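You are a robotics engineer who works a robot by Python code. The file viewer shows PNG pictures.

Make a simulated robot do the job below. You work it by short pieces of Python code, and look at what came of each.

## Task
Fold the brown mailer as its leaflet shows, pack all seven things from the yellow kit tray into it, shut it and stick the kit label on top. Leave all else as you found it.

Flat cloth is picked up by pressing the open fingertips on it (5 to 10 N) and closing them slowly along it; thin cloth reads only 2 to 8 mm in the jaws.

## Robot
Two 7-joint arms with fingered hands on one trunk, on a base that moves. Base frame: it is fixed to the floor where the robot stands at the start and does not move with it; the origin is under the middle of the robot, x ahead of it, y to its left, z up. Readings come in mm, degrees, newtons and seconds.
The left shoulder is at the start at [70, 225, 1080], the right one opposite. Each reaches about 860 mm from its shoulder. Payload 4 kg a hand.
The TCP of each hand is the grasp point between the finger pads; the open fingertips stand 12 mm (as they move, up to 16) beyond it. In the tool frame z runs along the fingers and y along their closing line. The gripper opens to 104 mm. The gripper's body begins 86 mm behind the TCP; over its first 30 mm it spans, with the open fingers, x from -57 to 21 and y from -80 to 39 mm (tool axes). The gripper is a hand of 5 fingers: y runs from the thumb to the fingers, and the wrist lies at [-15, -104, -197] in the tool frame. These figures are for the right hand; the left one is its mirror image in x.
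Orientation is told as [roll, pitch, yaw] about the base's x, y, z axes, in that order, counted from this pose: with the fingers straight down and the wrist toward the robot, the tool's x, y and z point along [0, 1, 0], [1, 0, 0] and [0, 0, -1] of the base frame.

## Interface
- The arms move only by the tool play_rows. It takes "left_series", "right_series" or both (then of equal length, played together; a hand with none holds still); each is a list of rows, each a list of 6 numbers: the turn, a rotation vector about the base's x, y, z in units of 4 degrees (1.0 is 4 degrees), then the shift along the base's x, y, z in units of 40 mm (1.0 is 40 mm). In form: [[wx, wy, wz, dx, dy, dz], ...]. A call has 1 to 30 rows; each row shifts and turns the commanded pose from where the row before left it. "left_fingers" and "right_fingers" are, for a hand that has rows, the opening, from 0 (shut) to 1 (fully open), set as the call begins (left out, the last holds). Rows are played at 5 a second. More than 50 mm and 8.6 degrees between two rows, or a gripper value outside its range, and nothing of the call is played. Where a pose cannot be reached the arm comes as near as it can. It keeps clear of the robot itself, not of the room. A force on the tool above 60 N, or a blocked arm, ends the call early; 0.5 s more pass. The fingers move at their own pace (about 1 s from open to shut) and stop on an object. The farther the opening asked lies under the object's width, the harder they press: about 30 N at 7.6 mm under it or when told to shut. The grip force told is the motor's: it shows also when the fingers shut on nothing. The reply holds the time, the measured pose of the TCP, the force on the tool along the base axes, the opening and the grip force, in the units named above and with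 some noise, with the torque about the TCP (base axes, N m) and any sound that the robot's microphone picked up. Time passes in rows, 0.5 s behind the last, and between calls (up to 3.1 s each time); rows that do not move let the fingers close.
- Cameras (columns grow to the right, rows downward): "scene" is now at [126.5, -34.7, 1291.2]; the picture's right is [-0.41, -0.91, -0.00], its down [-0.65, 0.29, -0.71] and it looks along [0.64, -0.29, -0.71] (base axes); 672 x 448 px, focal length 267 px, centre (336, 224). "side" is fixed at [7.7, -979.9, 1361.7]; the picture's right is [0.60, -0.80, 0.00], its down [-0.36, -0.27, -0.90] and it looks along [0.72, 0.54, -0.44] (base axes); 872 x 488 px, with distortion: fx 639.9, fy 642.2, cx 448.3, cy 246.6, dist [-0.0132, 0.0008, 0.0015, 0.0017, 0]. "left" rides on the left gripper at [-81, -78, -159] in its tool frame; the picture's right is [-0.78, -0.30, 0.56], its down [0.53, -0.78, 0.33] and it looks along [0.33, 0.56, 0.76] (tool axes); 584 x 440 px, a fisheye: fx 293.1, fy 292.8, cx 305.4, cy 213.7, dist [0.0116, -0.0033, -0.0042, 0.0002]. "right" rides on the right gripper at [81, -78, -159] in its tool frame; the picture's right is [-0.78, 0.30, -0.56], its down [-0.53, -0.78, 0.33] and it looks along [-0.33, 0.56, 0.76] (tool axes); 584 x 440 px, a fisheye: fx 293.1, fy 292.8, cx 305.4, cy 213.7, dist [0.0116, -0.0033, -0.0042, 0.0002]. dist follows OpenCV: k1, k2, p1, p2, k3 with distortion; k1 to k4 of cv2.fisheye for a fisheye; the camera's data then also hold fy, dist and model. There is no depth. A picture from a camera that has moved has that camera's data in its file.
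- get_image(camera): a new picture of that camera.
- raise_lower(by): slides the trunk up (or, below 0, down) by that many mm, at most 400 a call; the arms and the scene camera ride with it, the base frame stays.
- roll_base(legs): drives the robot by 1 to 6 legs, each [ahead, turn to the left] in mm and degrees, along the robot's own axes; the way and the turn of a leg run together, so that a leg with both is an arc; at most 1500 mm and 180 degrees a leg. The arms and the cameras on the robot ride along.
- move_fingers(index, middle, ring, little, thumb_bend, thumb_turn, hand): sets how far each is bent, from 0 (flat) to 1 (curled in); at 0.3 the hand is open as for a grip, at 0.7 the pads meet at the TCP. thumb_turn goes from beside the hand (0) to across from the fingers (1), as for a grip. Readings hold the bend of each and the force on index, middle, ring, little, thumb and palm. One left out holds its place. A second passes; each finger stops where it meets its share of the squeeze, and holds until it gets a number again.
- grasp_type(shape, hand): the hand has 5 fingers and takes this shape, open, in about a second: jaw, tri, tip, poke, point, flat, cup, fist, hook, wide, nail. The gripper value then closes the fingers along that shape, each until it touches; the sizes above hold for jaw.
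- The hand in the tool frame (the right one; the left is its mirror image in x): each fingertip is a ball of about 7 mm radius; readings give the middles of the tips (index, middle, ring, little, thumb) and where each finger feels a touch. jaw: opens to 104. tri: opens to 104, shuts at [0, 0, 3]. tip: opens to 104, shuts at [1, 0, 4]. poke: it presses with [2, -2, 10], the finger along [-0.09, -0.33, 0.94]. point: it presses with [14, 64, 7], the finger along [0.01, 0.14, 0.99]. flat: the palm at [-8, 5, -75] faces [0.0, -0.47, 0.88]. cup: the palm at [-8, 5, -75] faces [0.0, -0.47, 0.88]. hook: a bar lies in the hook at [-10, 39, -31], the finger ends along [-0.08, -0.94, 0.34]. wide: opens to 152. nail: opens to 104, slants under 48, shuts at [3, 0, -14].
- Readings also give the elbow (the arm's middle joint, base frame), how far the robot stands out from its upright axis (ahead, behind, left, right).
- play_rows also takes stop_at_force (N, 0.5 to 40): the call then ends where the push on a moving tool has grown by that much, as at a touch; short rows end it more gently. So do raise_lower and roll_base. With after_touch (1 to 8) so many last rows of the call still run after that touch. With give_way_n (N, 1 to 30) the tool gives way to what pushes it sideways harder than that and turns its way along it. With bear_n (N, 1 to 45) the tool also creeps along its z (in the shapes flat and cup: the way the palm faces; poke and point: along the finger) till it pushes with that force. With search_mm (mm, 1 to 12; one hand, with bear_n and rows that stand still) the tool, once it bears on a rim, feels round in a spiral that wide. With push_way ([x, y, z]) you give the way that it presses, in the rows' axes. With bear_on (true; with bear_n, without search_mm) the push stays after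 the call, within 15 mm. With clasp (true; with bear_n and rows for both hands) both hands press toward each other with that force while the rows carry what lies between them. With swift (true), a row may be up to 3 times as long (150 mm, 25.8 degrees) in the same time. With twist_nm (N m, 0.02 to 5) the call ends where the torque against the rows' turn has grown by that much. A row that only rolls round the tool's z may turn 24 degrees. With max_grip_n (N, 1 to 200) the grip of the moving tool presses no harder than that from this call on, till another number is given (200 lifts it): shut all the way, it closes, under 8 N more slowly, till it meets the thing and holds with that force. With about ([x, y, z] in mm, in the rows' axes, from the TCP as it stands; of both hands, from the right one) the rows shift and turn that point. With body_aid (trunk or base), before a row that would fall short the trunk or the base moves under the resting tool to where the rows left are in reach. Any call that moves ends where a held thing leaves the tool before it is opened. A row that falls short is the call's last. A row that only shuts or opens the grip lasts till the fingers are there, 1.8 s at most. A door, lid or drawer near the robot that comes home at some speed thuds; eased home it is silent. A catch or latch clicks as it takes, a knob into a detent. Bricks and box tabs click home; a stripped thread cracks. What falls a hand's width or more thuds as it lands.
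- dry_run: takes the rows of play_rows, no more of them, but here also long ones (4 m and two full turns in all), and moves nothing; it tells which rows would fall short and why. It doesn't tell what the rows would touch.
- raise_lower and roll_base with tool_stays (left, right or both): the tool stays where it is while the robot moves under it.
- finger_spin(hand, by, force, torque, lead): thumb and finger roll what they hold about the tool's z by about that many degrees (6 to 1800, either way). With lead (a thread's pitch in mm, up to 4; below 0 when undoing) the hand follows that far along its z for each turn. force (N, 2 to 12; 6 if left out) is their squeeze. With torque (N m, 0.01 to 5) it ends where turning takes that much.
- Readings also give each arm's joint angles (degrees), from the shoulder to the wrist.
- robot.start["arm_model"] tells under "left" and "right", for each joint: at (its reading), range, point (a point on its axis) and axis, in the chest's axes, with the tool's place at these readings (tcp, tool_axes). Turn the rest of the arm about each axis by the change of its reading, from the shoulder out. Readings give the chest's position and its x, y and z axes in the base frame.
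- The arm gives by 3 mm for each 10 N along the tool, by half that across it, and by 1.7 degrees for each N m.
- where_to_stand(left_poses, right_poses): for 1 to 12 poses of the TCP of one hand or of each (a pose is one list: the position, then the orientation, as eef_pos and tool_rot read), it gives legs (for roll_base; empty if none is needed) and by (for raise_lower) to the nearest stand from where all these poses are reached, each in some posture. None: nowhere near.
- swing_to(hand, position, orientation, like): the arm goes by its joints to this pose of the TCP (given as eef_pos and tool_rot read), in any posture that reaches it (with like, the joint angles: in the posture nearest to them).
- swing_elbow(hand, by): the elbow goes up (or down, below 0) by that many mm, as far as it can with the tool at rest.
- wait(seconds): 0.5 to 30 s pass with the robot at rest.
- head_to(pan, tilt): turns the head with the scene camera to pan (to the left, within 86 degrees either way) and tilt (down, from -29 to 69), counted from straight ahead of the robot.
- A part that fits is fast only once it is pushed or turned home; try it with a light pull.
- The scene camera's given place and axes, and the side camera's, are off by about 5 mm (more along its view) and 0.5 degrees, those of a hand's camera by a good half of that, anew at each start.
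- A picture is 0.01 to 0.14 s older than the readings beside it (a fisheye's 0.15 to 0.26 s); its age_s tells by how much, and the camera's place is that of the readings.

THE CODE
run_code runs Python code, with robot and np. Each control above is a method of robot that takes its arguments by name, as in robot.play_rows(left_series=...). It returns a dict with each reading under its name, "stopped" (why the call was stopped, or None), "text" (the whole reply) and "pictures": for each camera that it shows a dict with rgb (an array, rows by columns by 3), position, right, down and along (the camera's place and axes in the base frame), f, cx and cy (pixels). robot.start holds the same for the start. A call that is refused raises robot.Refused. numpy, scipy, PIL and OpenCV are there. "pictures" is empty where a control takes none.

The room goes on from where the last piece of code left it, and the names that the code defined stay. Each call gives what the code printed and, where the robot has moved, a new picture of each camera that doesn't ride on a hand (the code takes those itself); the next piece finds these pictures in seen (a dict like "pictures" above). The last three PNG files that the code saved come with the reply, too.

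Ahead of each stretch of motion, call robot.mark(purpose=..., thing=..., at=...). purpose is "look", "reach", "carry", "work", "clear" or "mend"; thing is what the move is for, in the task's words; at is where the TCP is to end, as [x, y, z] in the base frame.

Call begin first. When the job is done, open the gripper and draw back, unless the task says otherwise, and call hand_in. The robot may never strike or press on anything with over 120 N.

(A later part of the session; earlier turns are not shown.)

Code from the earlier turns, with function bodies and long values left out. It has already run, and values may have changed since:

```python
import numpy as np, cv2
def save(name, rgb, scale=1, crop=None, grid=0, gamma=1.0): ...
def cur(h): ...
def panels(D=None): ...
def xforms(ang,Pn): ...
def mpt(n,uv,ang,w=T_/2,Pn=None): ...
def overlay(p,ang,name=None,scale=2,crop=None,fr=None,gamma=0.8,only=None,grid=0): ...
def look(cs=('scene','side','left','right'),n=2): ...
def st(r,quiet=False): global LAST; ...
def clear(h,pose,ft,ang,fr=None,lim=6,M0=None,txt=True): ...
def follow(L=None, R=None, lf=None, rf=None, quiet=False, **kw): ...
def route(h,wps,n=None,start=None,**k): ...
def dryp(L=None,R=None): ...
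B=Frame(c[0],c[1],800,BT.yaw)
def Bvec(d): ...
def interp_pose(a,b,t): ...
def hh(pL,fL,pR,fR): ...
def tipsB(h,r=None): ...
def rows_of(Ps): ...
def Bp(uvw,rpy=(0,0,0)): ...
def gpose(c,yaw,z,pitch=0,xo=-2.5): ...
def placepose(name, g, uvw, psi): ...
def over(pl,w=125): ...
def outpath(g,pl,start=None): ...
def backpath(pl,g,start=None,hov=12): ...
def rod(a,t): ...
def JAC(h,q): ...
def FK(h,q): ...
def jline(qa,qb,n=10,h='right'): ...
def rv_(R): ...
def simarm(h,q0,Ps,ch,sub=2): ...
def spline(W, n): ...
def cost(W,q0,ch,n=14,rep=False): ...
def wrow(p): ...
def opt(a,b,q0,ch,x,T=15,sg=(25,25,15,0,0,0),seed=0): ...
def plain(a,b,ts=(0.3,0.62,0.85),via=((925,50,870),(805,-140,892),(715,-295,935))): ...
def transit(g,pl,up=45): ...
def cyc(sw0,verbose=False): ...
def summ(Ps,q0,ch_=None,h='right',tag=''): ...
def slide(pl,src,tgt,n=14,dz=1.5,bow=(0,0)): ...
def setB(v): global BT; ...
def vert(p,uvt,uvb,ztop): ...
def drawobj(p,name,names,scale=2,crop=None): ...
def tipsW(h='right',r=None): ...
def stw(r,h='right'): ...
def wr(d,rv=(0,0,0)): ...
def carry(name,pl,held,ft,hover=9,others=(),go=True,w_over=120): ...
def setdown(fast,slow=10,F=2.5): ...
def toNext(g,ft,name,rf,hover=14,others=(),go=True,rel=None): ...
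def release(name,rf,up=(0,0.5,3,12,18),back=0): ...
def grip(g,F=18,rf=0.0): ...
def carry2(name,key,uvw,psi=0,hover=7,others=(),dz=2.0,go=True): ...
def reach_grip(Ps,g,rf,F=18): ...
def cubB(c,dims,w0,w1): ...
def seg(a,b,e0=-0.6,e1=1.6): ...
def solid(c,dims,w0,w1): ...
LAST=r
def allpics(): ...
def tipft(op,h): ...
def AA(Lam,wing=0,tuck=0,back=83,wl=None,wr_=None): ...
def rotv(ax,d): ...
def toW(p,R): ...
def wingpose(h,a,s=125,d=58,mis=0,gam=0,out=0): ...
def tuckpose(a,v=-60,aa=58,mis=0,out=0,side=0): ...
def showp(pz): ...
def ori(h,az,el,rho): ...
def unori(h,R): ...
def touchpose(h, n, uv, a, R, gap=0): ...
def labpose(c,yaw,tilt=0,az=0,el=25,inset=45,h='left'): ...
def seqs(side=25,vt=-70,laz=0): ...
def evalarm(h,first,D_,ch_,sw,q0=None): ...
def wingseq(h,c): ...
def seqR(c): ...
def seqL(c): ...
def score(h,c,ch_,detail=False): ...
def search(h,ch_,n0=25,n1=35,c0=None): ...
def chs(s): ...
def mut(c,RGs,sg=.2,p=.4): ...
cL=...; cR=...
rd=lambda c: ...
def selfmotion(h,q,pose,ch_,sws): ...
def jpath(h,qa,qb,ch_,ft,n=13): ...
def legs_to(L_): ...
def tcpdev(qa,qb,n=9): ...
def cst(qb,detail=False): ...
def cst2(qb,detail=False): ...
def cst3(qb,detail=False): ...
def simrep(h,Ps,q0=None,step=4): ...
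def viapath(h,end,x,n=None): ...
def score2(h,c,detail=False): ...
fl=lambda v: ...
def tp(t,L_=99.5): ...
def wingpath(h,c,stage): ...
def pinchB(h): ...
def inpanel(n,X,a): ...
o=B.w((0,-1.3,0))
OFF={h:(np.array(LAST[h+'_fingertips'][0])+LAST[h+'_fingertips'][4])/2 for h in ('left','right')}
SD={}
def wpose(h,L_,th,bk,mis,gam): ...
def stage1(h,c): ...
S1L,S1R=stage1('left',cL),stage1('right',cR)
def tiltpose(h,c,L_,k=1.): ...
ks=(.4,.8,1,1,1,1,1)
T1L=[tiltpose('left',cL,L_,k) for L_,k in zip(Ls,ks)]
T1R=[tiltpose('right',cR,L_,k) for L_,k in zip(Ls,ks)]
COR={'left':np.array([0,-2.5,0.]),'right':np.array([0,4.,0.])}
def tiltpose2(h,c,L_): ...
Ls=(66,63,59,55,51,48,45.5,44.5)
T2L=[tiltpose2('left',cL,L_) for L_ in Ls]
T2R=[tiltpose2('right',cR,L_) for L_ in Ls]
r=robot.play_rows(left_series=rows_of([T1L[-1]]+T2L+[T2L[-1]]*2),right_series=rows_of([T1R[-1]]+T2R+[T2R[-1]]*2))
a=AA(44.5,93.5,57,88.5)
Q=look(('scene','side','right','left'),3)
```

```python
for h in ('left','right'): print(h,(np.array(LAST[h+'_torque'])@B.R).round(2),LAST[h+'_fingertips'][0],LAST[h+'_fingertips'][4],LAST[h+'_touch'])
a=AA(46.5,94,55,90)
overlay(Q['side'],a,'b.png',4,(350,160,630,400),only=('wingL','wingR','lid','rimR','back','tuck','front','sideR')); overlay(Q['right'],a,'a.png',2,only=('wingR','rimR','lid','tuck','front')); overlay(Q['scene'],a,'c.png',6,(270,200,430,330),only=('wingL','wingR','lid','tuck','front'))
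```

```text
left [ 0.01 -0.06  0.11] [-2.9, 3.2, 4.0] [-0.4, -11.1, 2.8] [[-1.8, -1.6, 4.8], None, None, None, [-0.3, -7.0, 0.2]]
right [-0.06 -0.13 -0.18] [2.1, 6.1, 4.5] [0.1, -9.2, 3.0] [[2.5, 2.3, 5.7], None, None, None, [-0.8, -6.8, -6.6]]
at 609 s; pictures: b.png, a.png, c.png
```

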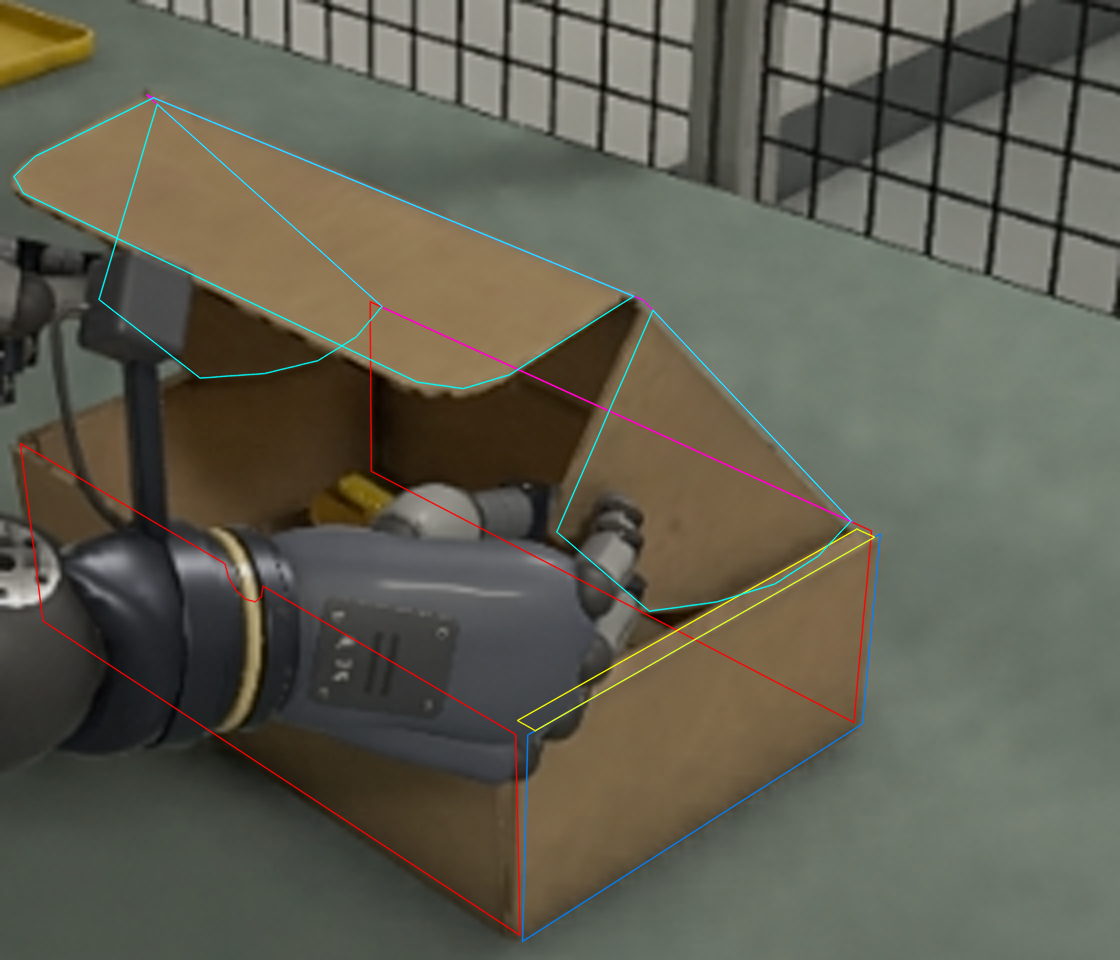

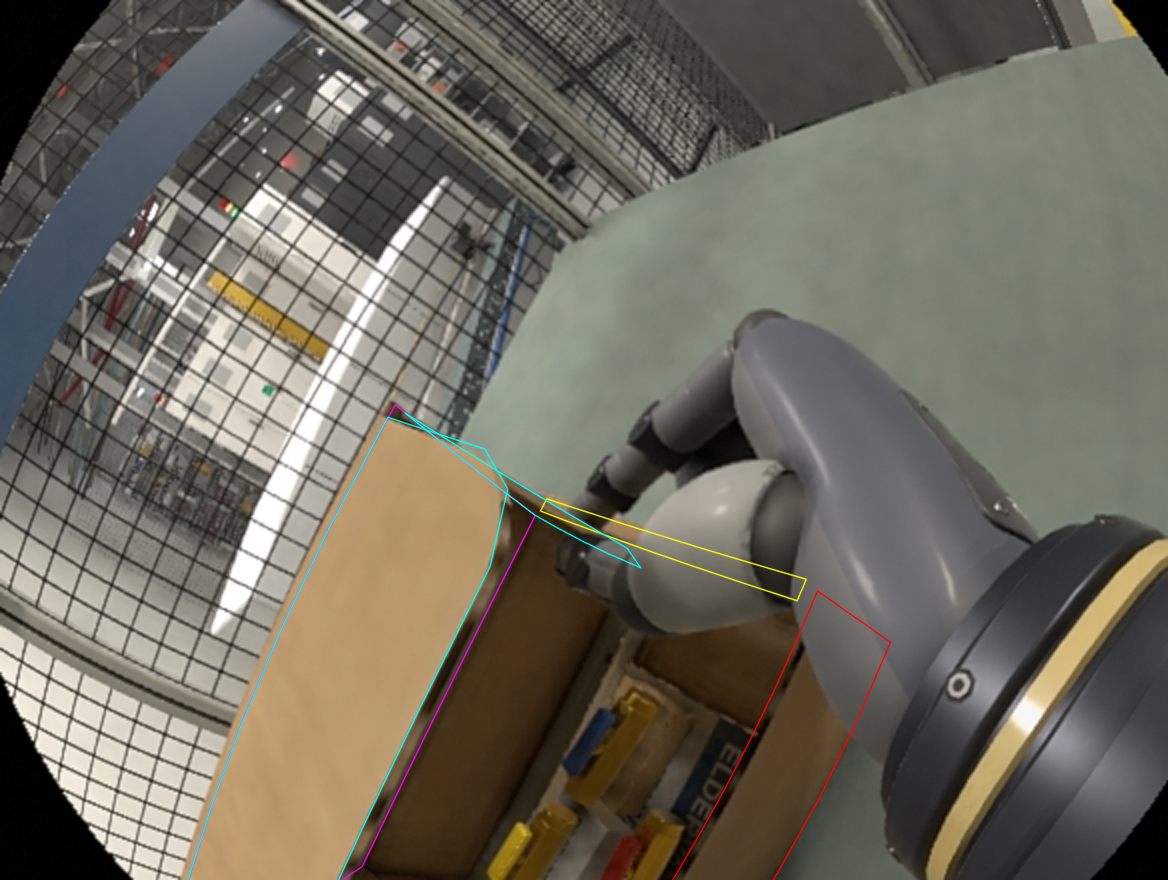

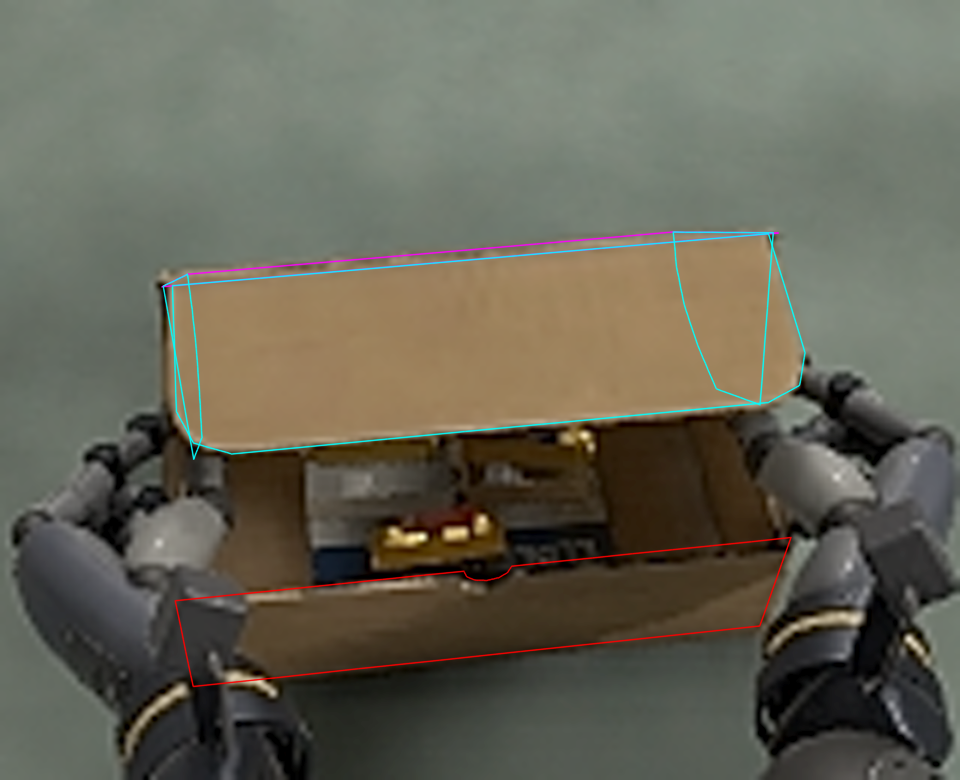

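```python
o=B.w((-1.5,1.3,0)); setB((o[0],o[1],-10.4))
a=AA(46.5,88,56,90)
cR0=cur('right'); z1=np.array([-np.cos(np.radians(13)),0,np.sin(np.radians(13))])
O=ori('right',35,68,42)
w1=(cR0[0]+Bvec(z1*14+[0,-4,-2]),cR0[1]); w2=(cR0[0]+Bvec(z1*42+[0,-12,-4]),cR0[1])
hov=touchpose('right','lid',(175.5+128,-60),a,O,gap=16)
w3=(B.w((-85,-185,175)),interp_pose(cR0,hov,.3)[1]); w4=(B.w((-30,-150,250)),interp_pose(cR0,hov,.75)[1]); w5=(hov[0]+Bvec((4,-22,24)),hov[1])
PR1=[(cR0[0]+Bvec((0,-2,-2)),cR0[1]),w1]+route('right',[w2,w3,w4,w5,hov],start=w1,v=36,w=7.5)
for pz in PR1: print(showp(pz)[0],clear('right',pz,tipft(.25,'right'),a,lim=12),hh(cur('left'),np.array(LAST['left_fingertips']),pz,tipft(.25,'right'))[0])
simrep('right',PR1); print(dryp(None,PR1))
```

```text
[-43.0, -127.0, 140.0] middle-wingR:4.6, index-wingR:7.0 113.2
[-57.0, -129.0, 143.0] index-wingR:8.8, thumb-wingR:11.7 115.7
[-73.0, -134.0, 145.0]  122.2
[-84.0, -146.0, 152.0]  143.9
[-85.0, -159.0, 160.0]  169.4
[-85.0, -172.0, 167.0]  194.8
[-85.0, -185.0, 175.0]  220.0
[-75.0, -179.0, 189.0]  219.2
[-65.0, -172.0, 202.0]  214.5
[-55.0, -166.0, 216.0]  211.2
[-45.0, -159.0, 230.0]  209.4
[-35.0, -153.0, 243.0]  209.0
[-20.0, -139.0, 246.0]  198.5
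[1.0, -117.0, 237.0] thumb-lid:10.4, thumb-tuck:10.4 179.8
[21.0, -95.0, 229.0]  165.1
[30.0, -73.0, 212.0]  145.0
[28.0, -62.0, 200.0] thumb-lid:3.7, thumb-tuck:11.1 130.1
right n 17 marg [52.0, 35.0, 93.0, 21.0, 107.0, 53.0, 14.0] q6 -62.0 -41.0 dq 9.0 ey 286.0 leaf 620 err 0.0 sw [14, 32, 62, 66, 61] qe [44.0, 38.0, -54.0, 103.0, 15.0, -62.0, 70.0]
every row is in reach
at 609 s; pictures: scene, side
```

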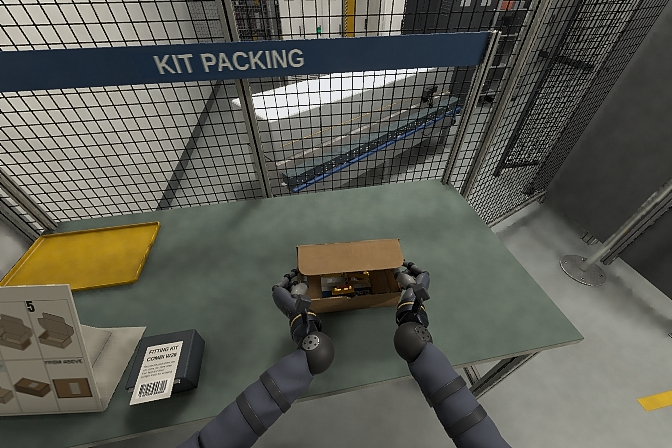

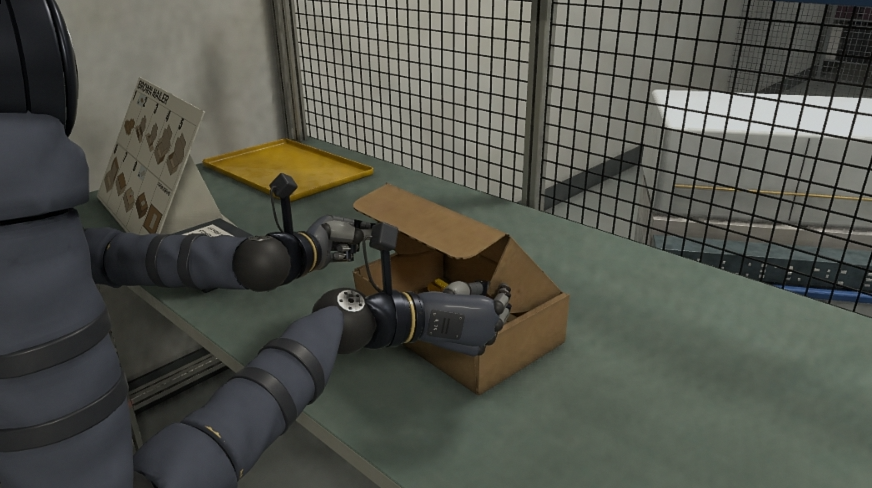

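```python
robot.mark(purpose='reach',thing='lid of the brown mailer',at=fl(hov[0]))
r=robot.play_rows(right_series=rows_of([T2R[-1]]+PR1[:7]),right_fingers=0.25); st(r)
if r['stopped'] is None:
    r=robot.play_rows(right_series=rows_of(PR1[6:]+[PR1[-1]]),right_fingers=0); st(r)
print(pinchB('left'),tipsB('right'))
Q=look(('scene','side','right','left'),3); a=AA(46.5,89,56,90,wl=94)
overlay(Q['side'],a,'b.png',4,(350,160,630,400),only=('wingL','wingR','lid','rimR','back','tuck','front','sideR')); overlay(Q['right'],a,'a.png',2,only=('wingR','rimR','rimL','lid','tuck','front')); overlay(Q['scene'],a,'c.png',6,(270,200,430,330),only=('wingL','wingR','lid','tuck','front'))
```

```text
t 611.4
   L [-41.8, 125.5, 138.6] [-79.4, 7.2, 71.0] F [-2.4, 1.3, 2.7] open 1.8 ff [11.1, 0.0, 0.0, 0.0, 9.2, 0.0]
   R [-84.3, -184.3, 176.9] [64.0, -6.9, -56.1] F [0.2, 0.2, 0.2] open 25.7 ff [0.0, 0.0, 0.0, 0.0, 0.0, 0.1]
t 614.1
   L [-41.7, 125.3, 138.4] [-79.8, 7.3, 70.7] F [-1.5, 2.0, 2.7] open 1.9 ff [11.1, 0.1, 0.1, 0.0, 9.2, 0.1]
   R [29.3, -61.6, 201.0] [15.3, -16.1, -9.1] F [0.4, -0.0, 0.0] open 0.0 ff [0.1, 0.0, 0.1, 0.1, 0.0, 0.1]
[-40.05 121.3  139.9 ] [[36.3, -61.4, 199.5], [8.9, -80.9, 252.0], [1.6, -100.0, 253.8], [-1.8, -110.9, 254.4], [26.1, -60.0, 197.7]]
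at 614 s; pictures: scene, side, b.png, a.png, c.png
```

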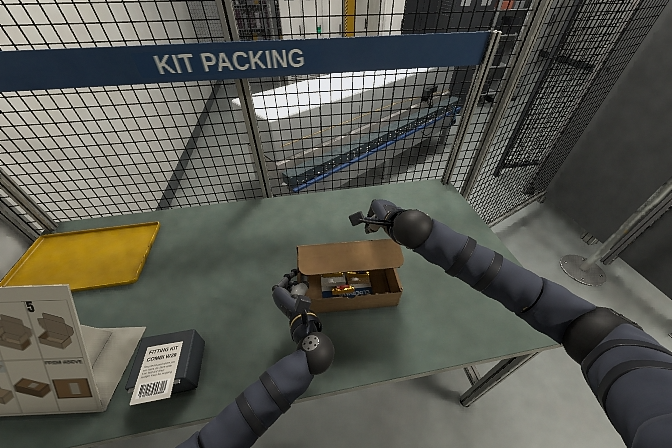

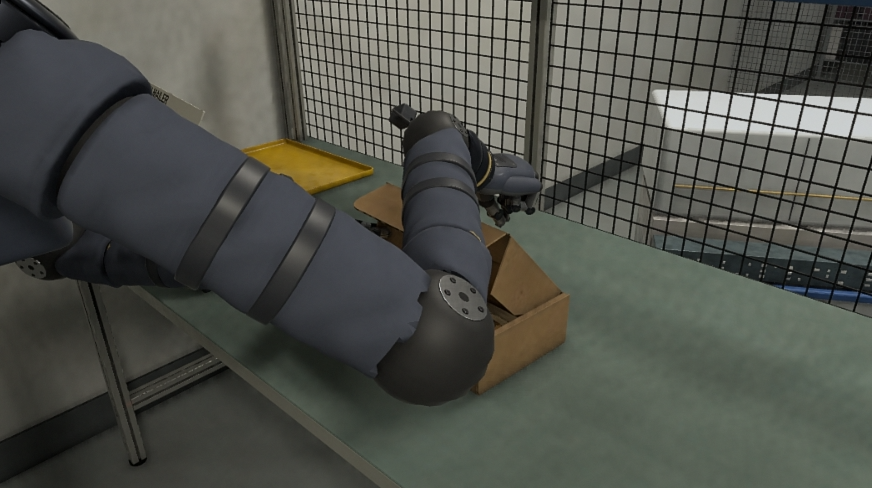

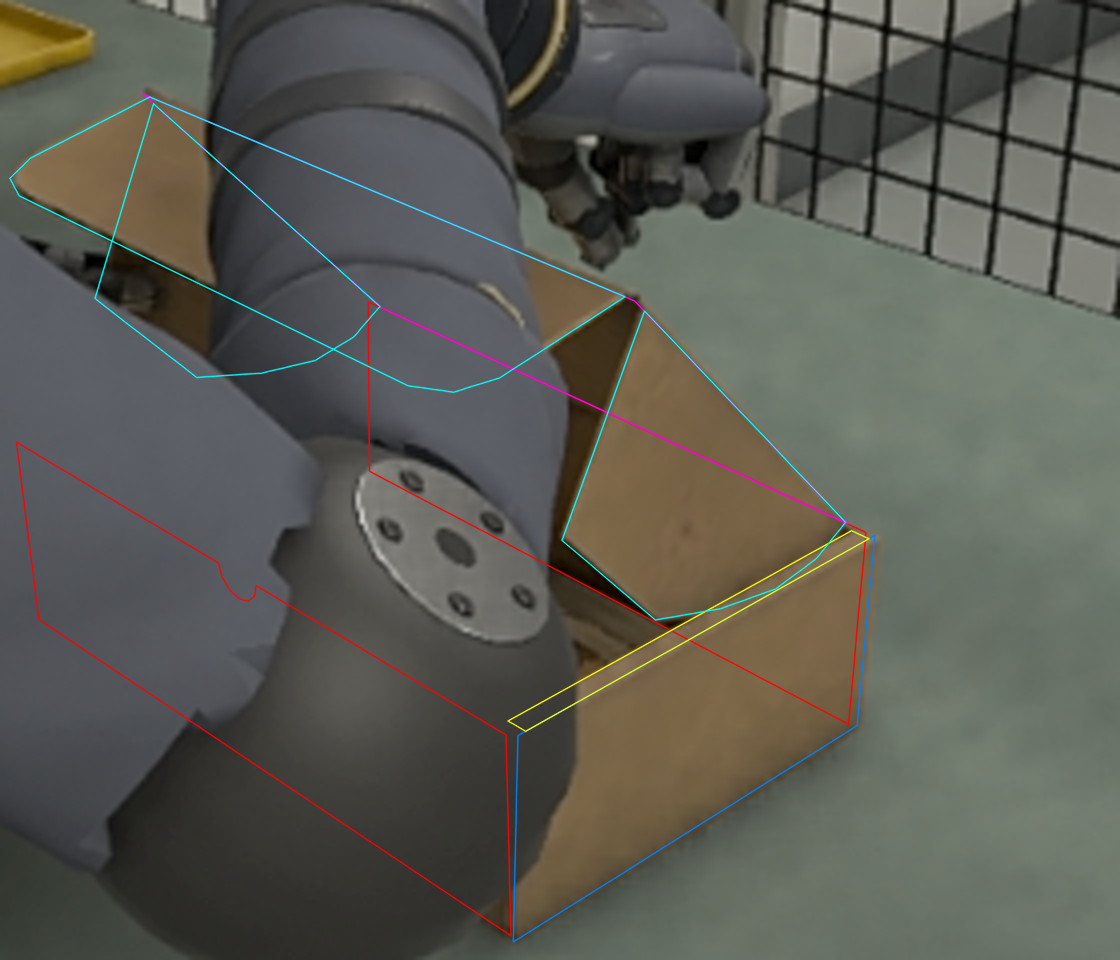

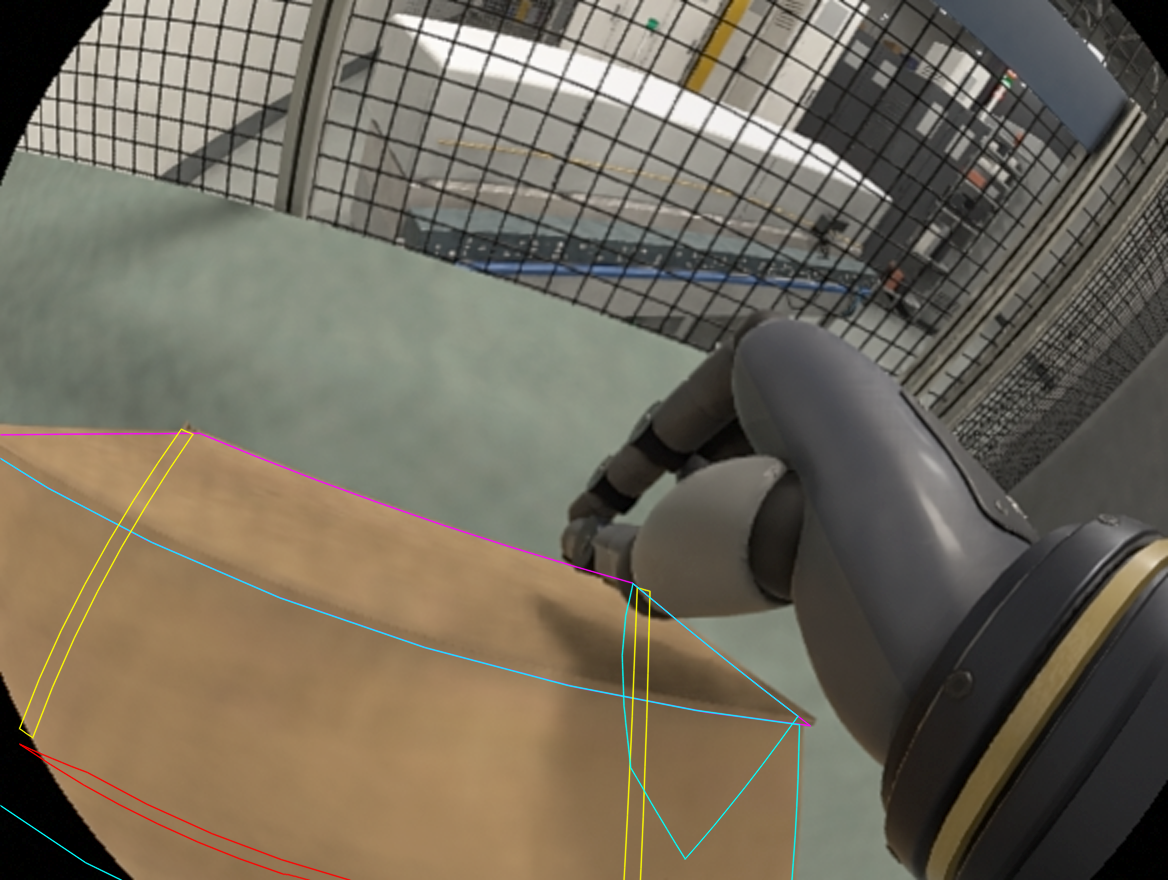

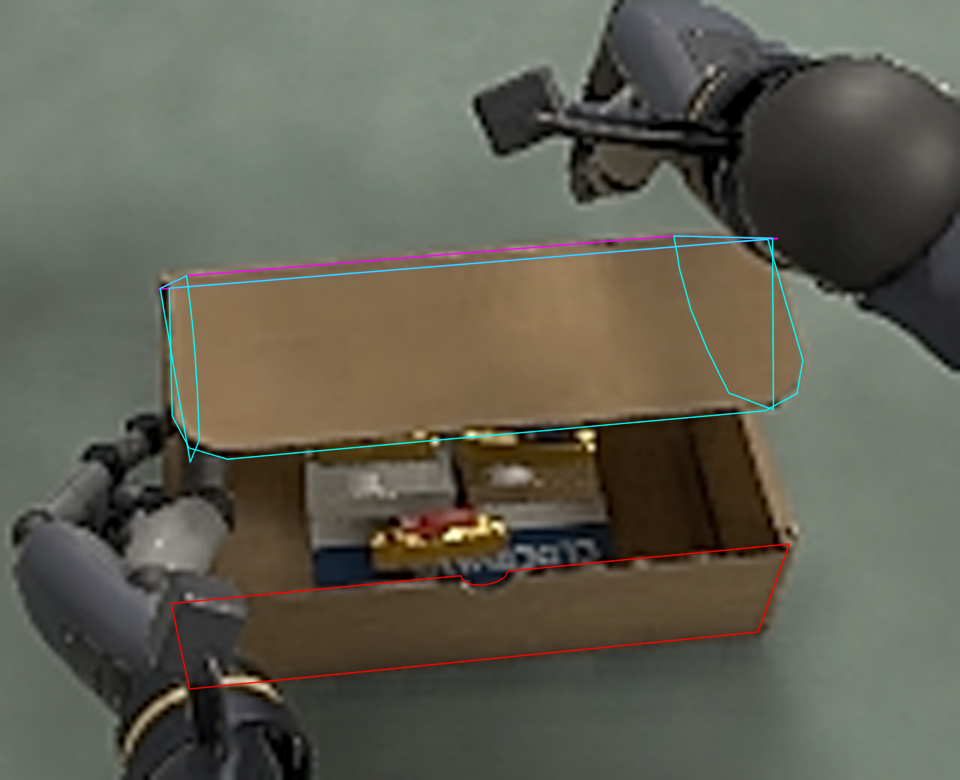

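```python
FTC={'right':np.array(LAST['right_fingertips'])}; FTC['left']=FTC['right']*[-1,1,1]; print(FTC['right'])
def tpose(h,n,uv,a,R,gap=0):
    M=xforms(a,panels())[n]; nrm=-M[:3,2]; T=FTC[h][[0,4]]@R.T; k=(T@nrm).argmin()
    return toW(mpt(n,uv,a)+nrm*(1.5+7.3+gap)-T[k],R)
a=AA(46,88,56,90)
lidR=lambda L_,g=0,s=128,v=-60: tpose('right','lid',(175.5+s,v),AA(L_,90,90,90),O,gap=g)
cL0=cur('left'); OL0=ori('left',-30,42,66); OL1=ori('left',-28,33,70)
hovL=tpose('left','tuck',(355+46,45),a,OL0,gap=14)
w0=(cL0[0]+Bvec((0,3,0)),cL0[1]); w1=(cL0[0]+Bvec(z1*14+[0,5,0]),interp_pose(cL0,hovL,.08)[1]); w2=(cL0[0]+Bvec(z1*46+[0,8,-2]),interp_pose(cL0,hovL,.25)[1])
w3=(B.w((-138,118,175)),interp_pose(cL0,hovL,.55)[1]); w4=(B.w((-128,80,228)),interp_pose(cL0,hovL,.9)[1])
PL1_=[w0,w1]+route('left',[w2,w3,w4,hovL],start=w1,v=30,w=7.5)
for i,pz in enumerate(PL1_): print(showp(pz)[0],clear('left',pz,tipft(.25,'left') if i<6 else FTC['left'],a,lim=12),hh(pz,tipft(.25,'left'),lidR(46),FTC['right'])[0])
PUSH=[(46,56),(46,62),(45.5,70),(45,78),(44,86),(42,93),(39,99),(35,102),(31,103),(27,103),(23,103),(20,102)]
PLp=[tpose('left','tuck',(355+46,45),AA(L_,90,th,90),interp_pose((np.zeros(3),OL0),(np.zeros(3),OL1),min(1,(th-56)/40))[1]) for L_,th in PUSH]
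for pz,(L_,th) in zip(PLp,PUSH):
    a2=AA(L_,90,th,90); print(L_,th,showp(pz)[0],'tip',mpt('tuck',(432,0),a2).round()[[0,2]],clear('left',pz,FTC['left'],a2,lim=10),hh(pz,FTC['left'],lidR(L_),FTC['right'])[0])
simrep('left',PL1_+PLp); print(dryp(PL1_+PLp,None))
```

```text
[[  0.4   6.2   3.6]
 [ -7.3  -2.3 -57.7]
 [-25.9  -5.8 -65.8]
 [-36.5  -7.2 -69.8]
 [  0.4  -4.2   2.4]]
[-42.0, 128.0, 138.0] middle-wingL:4.6, index-wingL:8.3 117.2
[-55.0, 130.0, 142.0] index-wingL:9.8, thumb-wingL:10.4 120.9
[-68.0, 132.0, 144.0] index-wingL:10.5, thumb-wingL:11.7 125.3
[-93.0, 131.0, 150.0]  133.0
[-116.0, 124.0, 163.0]  136.9
[-138.0, 117.0, 176.0]  142.9
[-134.0, 102.0, 197.0] index-tuck:9.9 125.0
[-130.0, 87.0, 219.0]  111.8
[-115.0, 71.0, 229.0]  90.0
[-93.0, 56.0, 231.0]  68.5
[-81.0, 49.0, 231.0]  57.1
46 56 [-79.0, 49.0, 218.0] tip [-109.  201.] thumb-tuck:-0.6, index-tuck:1.0 51.7
46 62 [-79.0, 49.0, 213.0] tip [-107.  193.] thumb-tuck:-0.6, index-tuck:0.2 52.6
45.5 70 [-87.0, 42.0, 202.0] tip [-105.  181.] index-tuck:0.1, thumb-tuck:0.4 61.5
45 78 [-86.0, 42.0, 194.0] tip [-100.  170.] index-tuck:0.1, thumb-tuck:1.5 62.5
44 86 [-84.0, 42.0, 186.0] tip [-95. 158.] index-tuck:0.1, thumb-tuck:2.6 63.4
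42 93 [-84.0, 42.0, 175.0] tip [-91. 145.] index-tuck:0.1, thumb-tuck:3.6 64.2
39 99 [-85.0, 42.0, 163.0] tip [-87. 131.] index-tuck:0.1, thumb-tuck:4.5 64.0
35 102 [-88.0, 42.0, 149.0] tip [-86. 117.] index-tuck:0.1, thumb-tuck:5.1 63.9
31 103 [-92.0, 42.0, 136.0] tip [-86. 104.] index-tuck:0.1, thumb-tuck:5.5 64.4
27 103 [-95.0, 42.0, 124.0] tip [-87.  92.] index-tuck:0.1, thumb-tuck:5.8 65.2
23 103 [-97.0, 42.0, 111.0] tip [-87.  80.] index-tuck:0.1, thumb-tuck:6.1 65.8
20 102 [-99.0, 42.0, 102.0] tip [-88.  70.] index-tuck:0.1, thumb-tuck:6.2, thumb-front:6.5, index-front:9.3 66.8
left n 23 marg [72.0, 28.0, 82.0, 23.0, 103.0, 28.0, -0.0] q6 -87.0 -70.0 dq 11.0 ey 238.0 leaf 264 err 0.0 sw [20, 20, 23, 24, 22, 21] qe [14.0, 6.0, -65.0, 92.0, -58.0, -74.0, 138.0]
every row is in reach
at 614 s; pictures: scene, side
```

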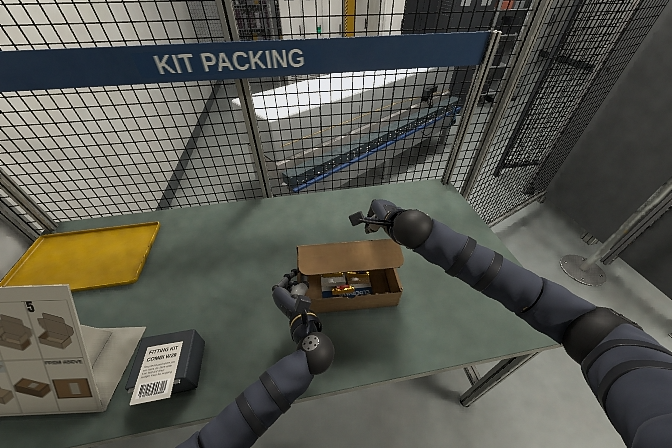

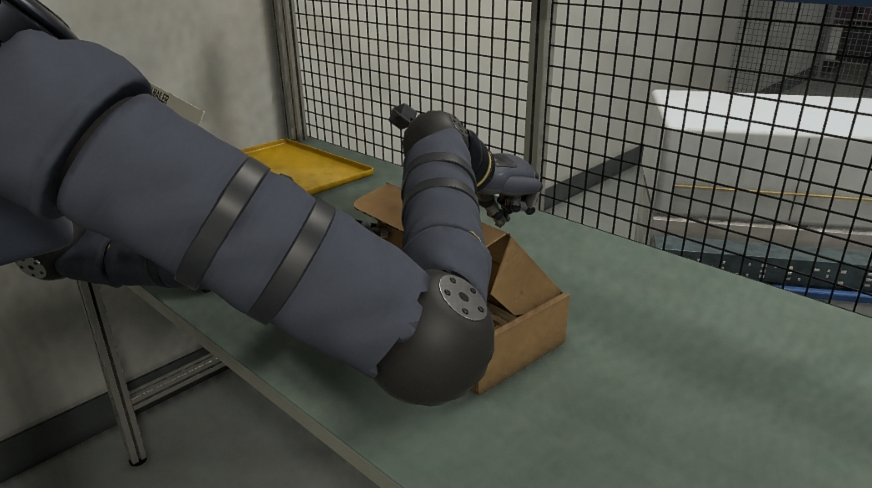

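```python
def tpose(h,n,uv,a,R,gap=0):
    M=xforms(a,panels())[n]; nrm=-M[:3,2]; T=FTC[h][[0,4]]@R.T; m=T.mean(0); ex=((T-m)@nrm).min()
    return toW(mpt(n,uv,a)+nrm*(1.5+7.3+gap-ex)-m,R)
hR=lidR(45.5); robot.mark(purpose='work',thing='lid of the brown mailer',at=fl(hR[0]))
r=robot.play_rows(right_series=rows_of([PR1[-1]]+[interp_pose(PR1[-1],hR,t) for t in (.4,.75,1,1,1)])); st(r); print(tipsB('right')[4],r.get('right_touch'))
```

```text
t 615.2
   L [-43.0, 124.6, 137.6] [-79.7, 7.3, 70.7] F [-3.7, 1.9, -1.0] open 1.9 ff [11.3, 0.1, 0.1, 0.0, 9.1, 0.0]
   R [10.2, -61.9, 188.1] [15.3, -16.2, -9.1] F [2.2, -0.8, 2.9] open 0.0 ff [0.1, 0.0, 0.0, 0.1, 1.2, 0.0]
[8.7, -61.1, 185.3] [None, None, None, None, [-1.1, -20.1, -14.5]]
at 615 s; pictures: scene, side
```

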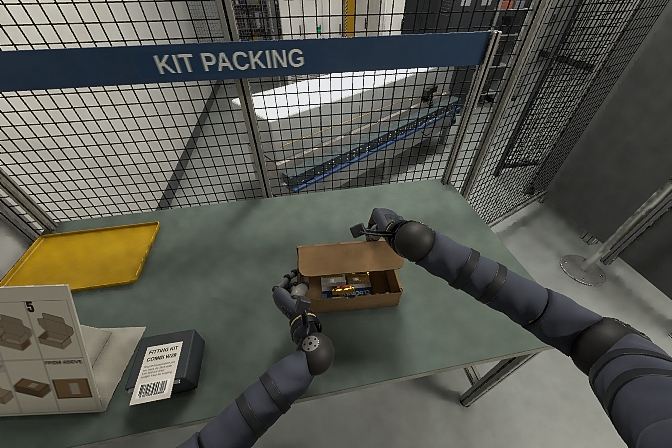

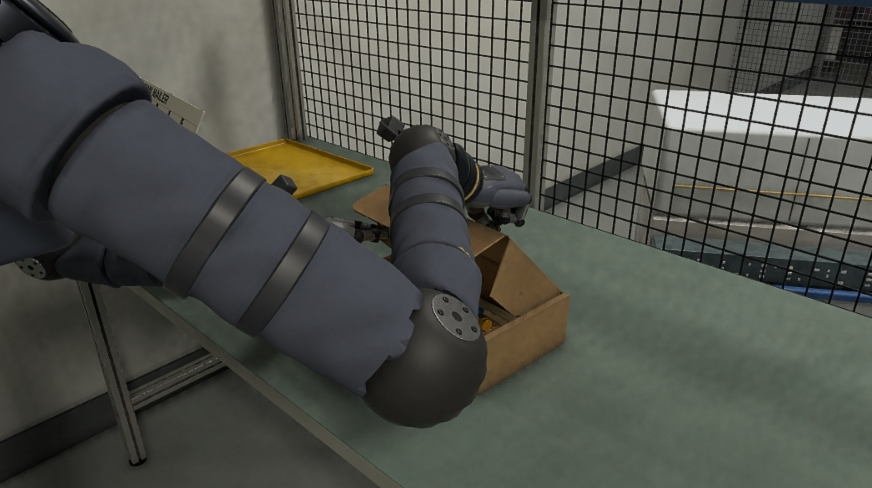

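```python
a=AA(45,88,56,90)
cL0=cur('left'); hovL=tpose('left','tuck',(355+46,45),a,OL0,gap=14)
w0=(cL0[0]+Bvec((1,3,0)),cL0[1]); w1=(cL0[0]+Bvec(z1*14+[0,5,0]),interp_pose(cL0,hovL,.08)[1]); w2=(cL0[0]+Bvec(z1*48+[0,8,-2]),interp_pose(cL0,hovL,.25)[1])
w3=(B.w((-146,118,172)),interp_pose(cL0,hovL,.55)[1]); w4=(B.w((-134,80,228)),interp_pose(cL0,hovL,.9)[1])
PL1_=[w0,w1]+route('left',[w2,w3,w4,hovL],start=w1,v=30,w=7.5)
print([clear('left',pz,tipft(.25,'left') if i<6 else FTC['left'],a,lim=9) for i,pz in enumerate(PL1_)])
robot.mark(purpose='reach',thing='tuck of the lid',at=fl(hovL[0]))
r=robot.play_rows(left_series=rows_of([T2L[-1]]+PL1_[:5]),left_fingers=0.25); st(r)
if r['stopped'] is None:
    r=robot.play_rows(left_series=rows_of(PL1_[4:]+[PL1_[-1]]*2),left_fingers=0); st(r)
print(tipsB('left'),r['left_fingertips'],r.get('right_touch'))
Q=look(('scene','side','right','left'),3)
overlay(Q['side'],a,'b.png',4,(350,160,630,400),only=('wingL','wingR','lid','rimR','back','tuck','front','sideR')); overlay(Q['left'],a,'a.png',2,only=('wingL','rimR','rimL','lid','tuck','front')); overlay(Q['scene'],a,'c.png',6,(270,200,430,330),only=('wingL','wingR','lid','tuck','front'))
```

```text
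['middle-wingL:3.1, index-wingL:7.7', '', '', '', '', '', '', '', '', '', '']
t 616.7
   L [-123.8, 123.4, 161.2] [-67.0, -5.5, 61.2] F [0.4, 0.3, 0.0] open 29.6 ff [0.0, 0.1, 0.0, 0.0, 0.0, 0.0]
   R [9.7, -62.9, 187.8] [15.3, -16.1, -9.1] F [1.0, -0.4, 2.5] open 0.0 ff [0.0, 0.0, 0.0, 0.0, 0.1, 0.0]
t 619.5
   L [-88.4, 44.8, 229.1] [-45.6, -17.7, 43.4] F [0.4, 0.5, 0.2] open 0.0 ff [0.1, 0.1, 0.0, 0.0, 0.0, 0.0]
   R [9.6, -63.1, 187.4] [15.3, -16.1, -9.1] F [2.6, -0.1, 1.4] open 0.0 ff [0.0, 0.0, 0.0, 0.1, 0.0, 0.1]
[[-79.9, 46.2, 229.5], [-129.0, 69.5, 259.9], [-141.7, 80.6, 251.9], [-149.3, 90.0, 248.9], [-88.2, 40.9, 225.0]] [[-2.1, 6.9, 4.7], [8.4, -2.6, -55.9], [25.2, -6.6, -63.0], [35.9, -6.6, -69.4], [0.2, -3.7, 4.3]] None
at 620 s; pictures: scene, side, b.png, a.png, c.png
```

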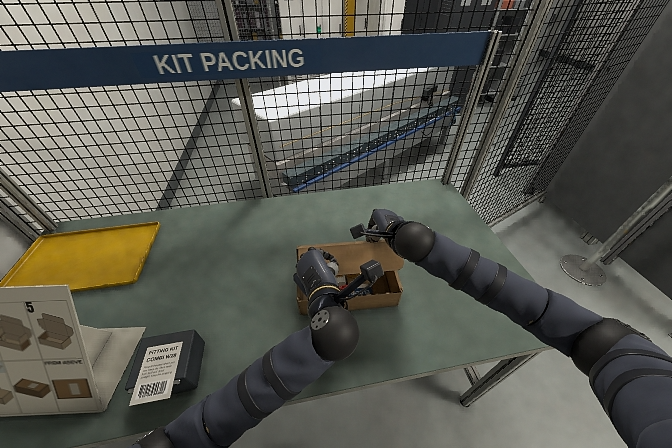

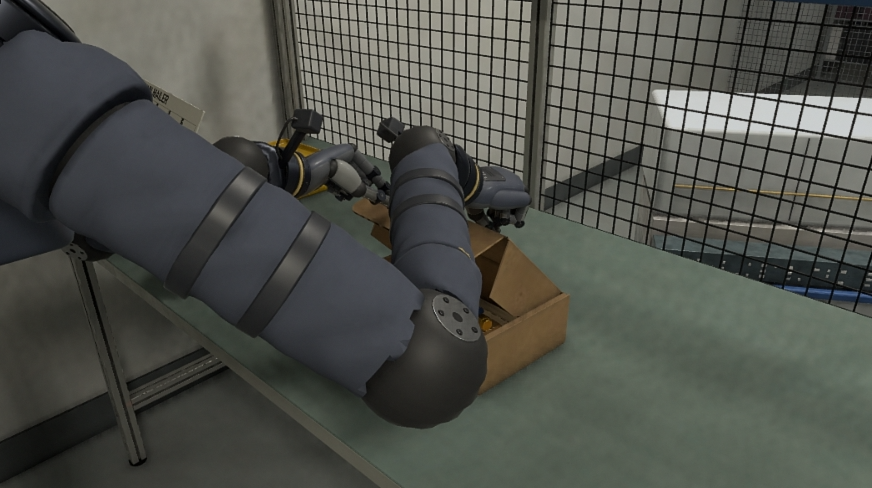

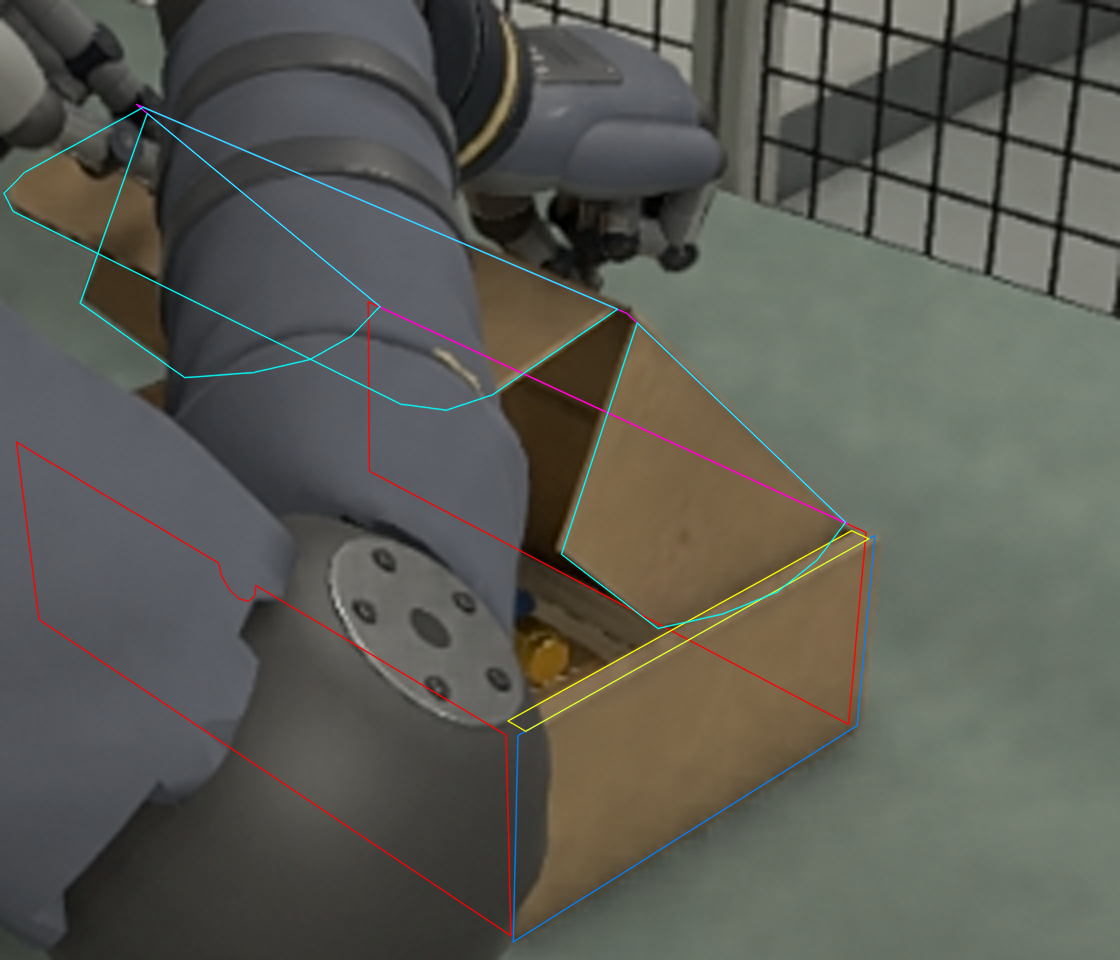

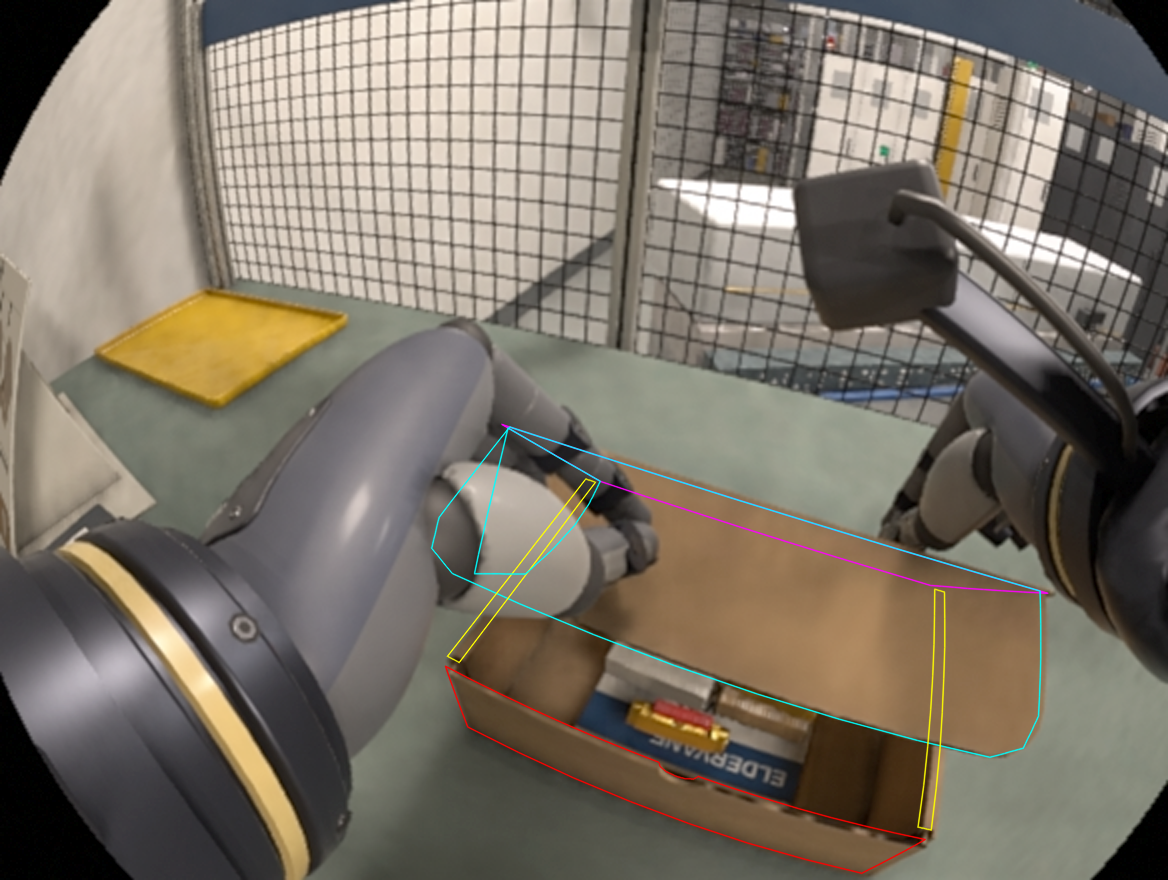

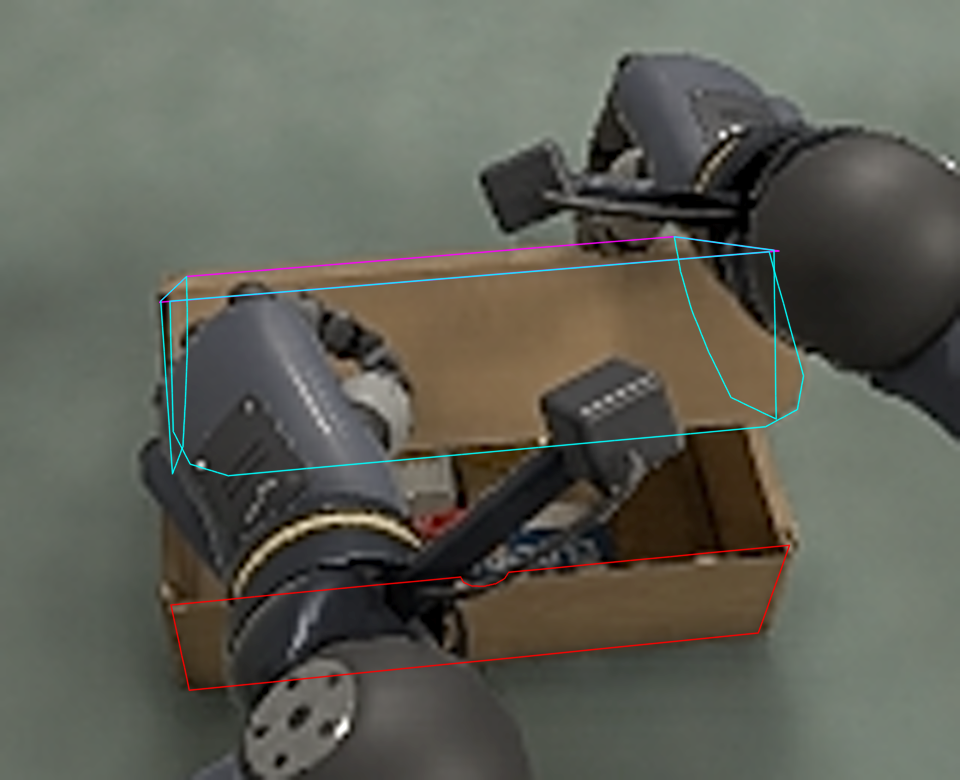

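```python
FTC['left']=np.array(LAST['left_fingertips'])
def tuckL(L_,th,g=0): return tpose('left','tuck',(355+46,45),AA(L_,90,th,90),interp_pose((np.zeros(3),OL0),(np.zeros(3),OL1),float(np.clip((th-56)/40,0,1)))[1],gap=g)
PUSH=[(45,56,7),(45,57,0),(45,63,0),(45,70,0),(44.5,78,0),(43.5,86,0),(42,93,0),(39.5,99,0),(36,102,0),(32.5,104,0),(29.5,104,0),(28,104,0)]
PLp=[tuckL(*p_) for p_ in PUSH]; PRp=[lidR(p_[0]+.5) for p_ in PUSH]
robot.mark(purpose='work',thing='tuck of the lid',at=fl(PLp[-1][0]))
r=robot.play_rows(left_series=rows_of([PL1_[-1]]+PLp+[PLp[-1]]*2),right_series=rows_of([hR]+PRp+[PRp[-1]]*2)); st(r)
print(tipsB('left')[0],tipsB('left')[4],r.get('left_touch'),r.get('right_touch'))
Q=look(('scene','side','right','left'),3); a=AA(28,88,102,90)
overlay(Q['side'],a,'b.png',4,(350,160,630,400),only=('wingL','wingR','lid','rimR','back','tuck','front','sideR')); overlay(Q['left'],a,'a.png',3,(200,180,584,440),only=('rimR','rimL','lid','tuck','front')); overlay(Q['scene'],a,'c.png',6,(270,200,430,330),only=('wingL','wingR','lid','tuck','front'))
```

```text
t 622.5
   L [-97.2, 47.4, 130.3] [-55.6, -17.1, 50.9] F [-3.3, -0.7, 0.9] open 0.0 ff [0.1, 0.1, 0.0, 0.0, 0.0, 0.0]
   R [-17.3, -61.6, 158.0] [15.2, -16.2, -9.1] F [1.4, -0.0, 2.1] open 0.0 ff [0.1, 0.1, 0.1, 0.0, 0.0, 0.1]
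[-90.2, 48.2, 130.9] [-96.3, 43.1, 126.7] None None
at 623 s; pictures: scene, side, b.png, a.png, c.png
```

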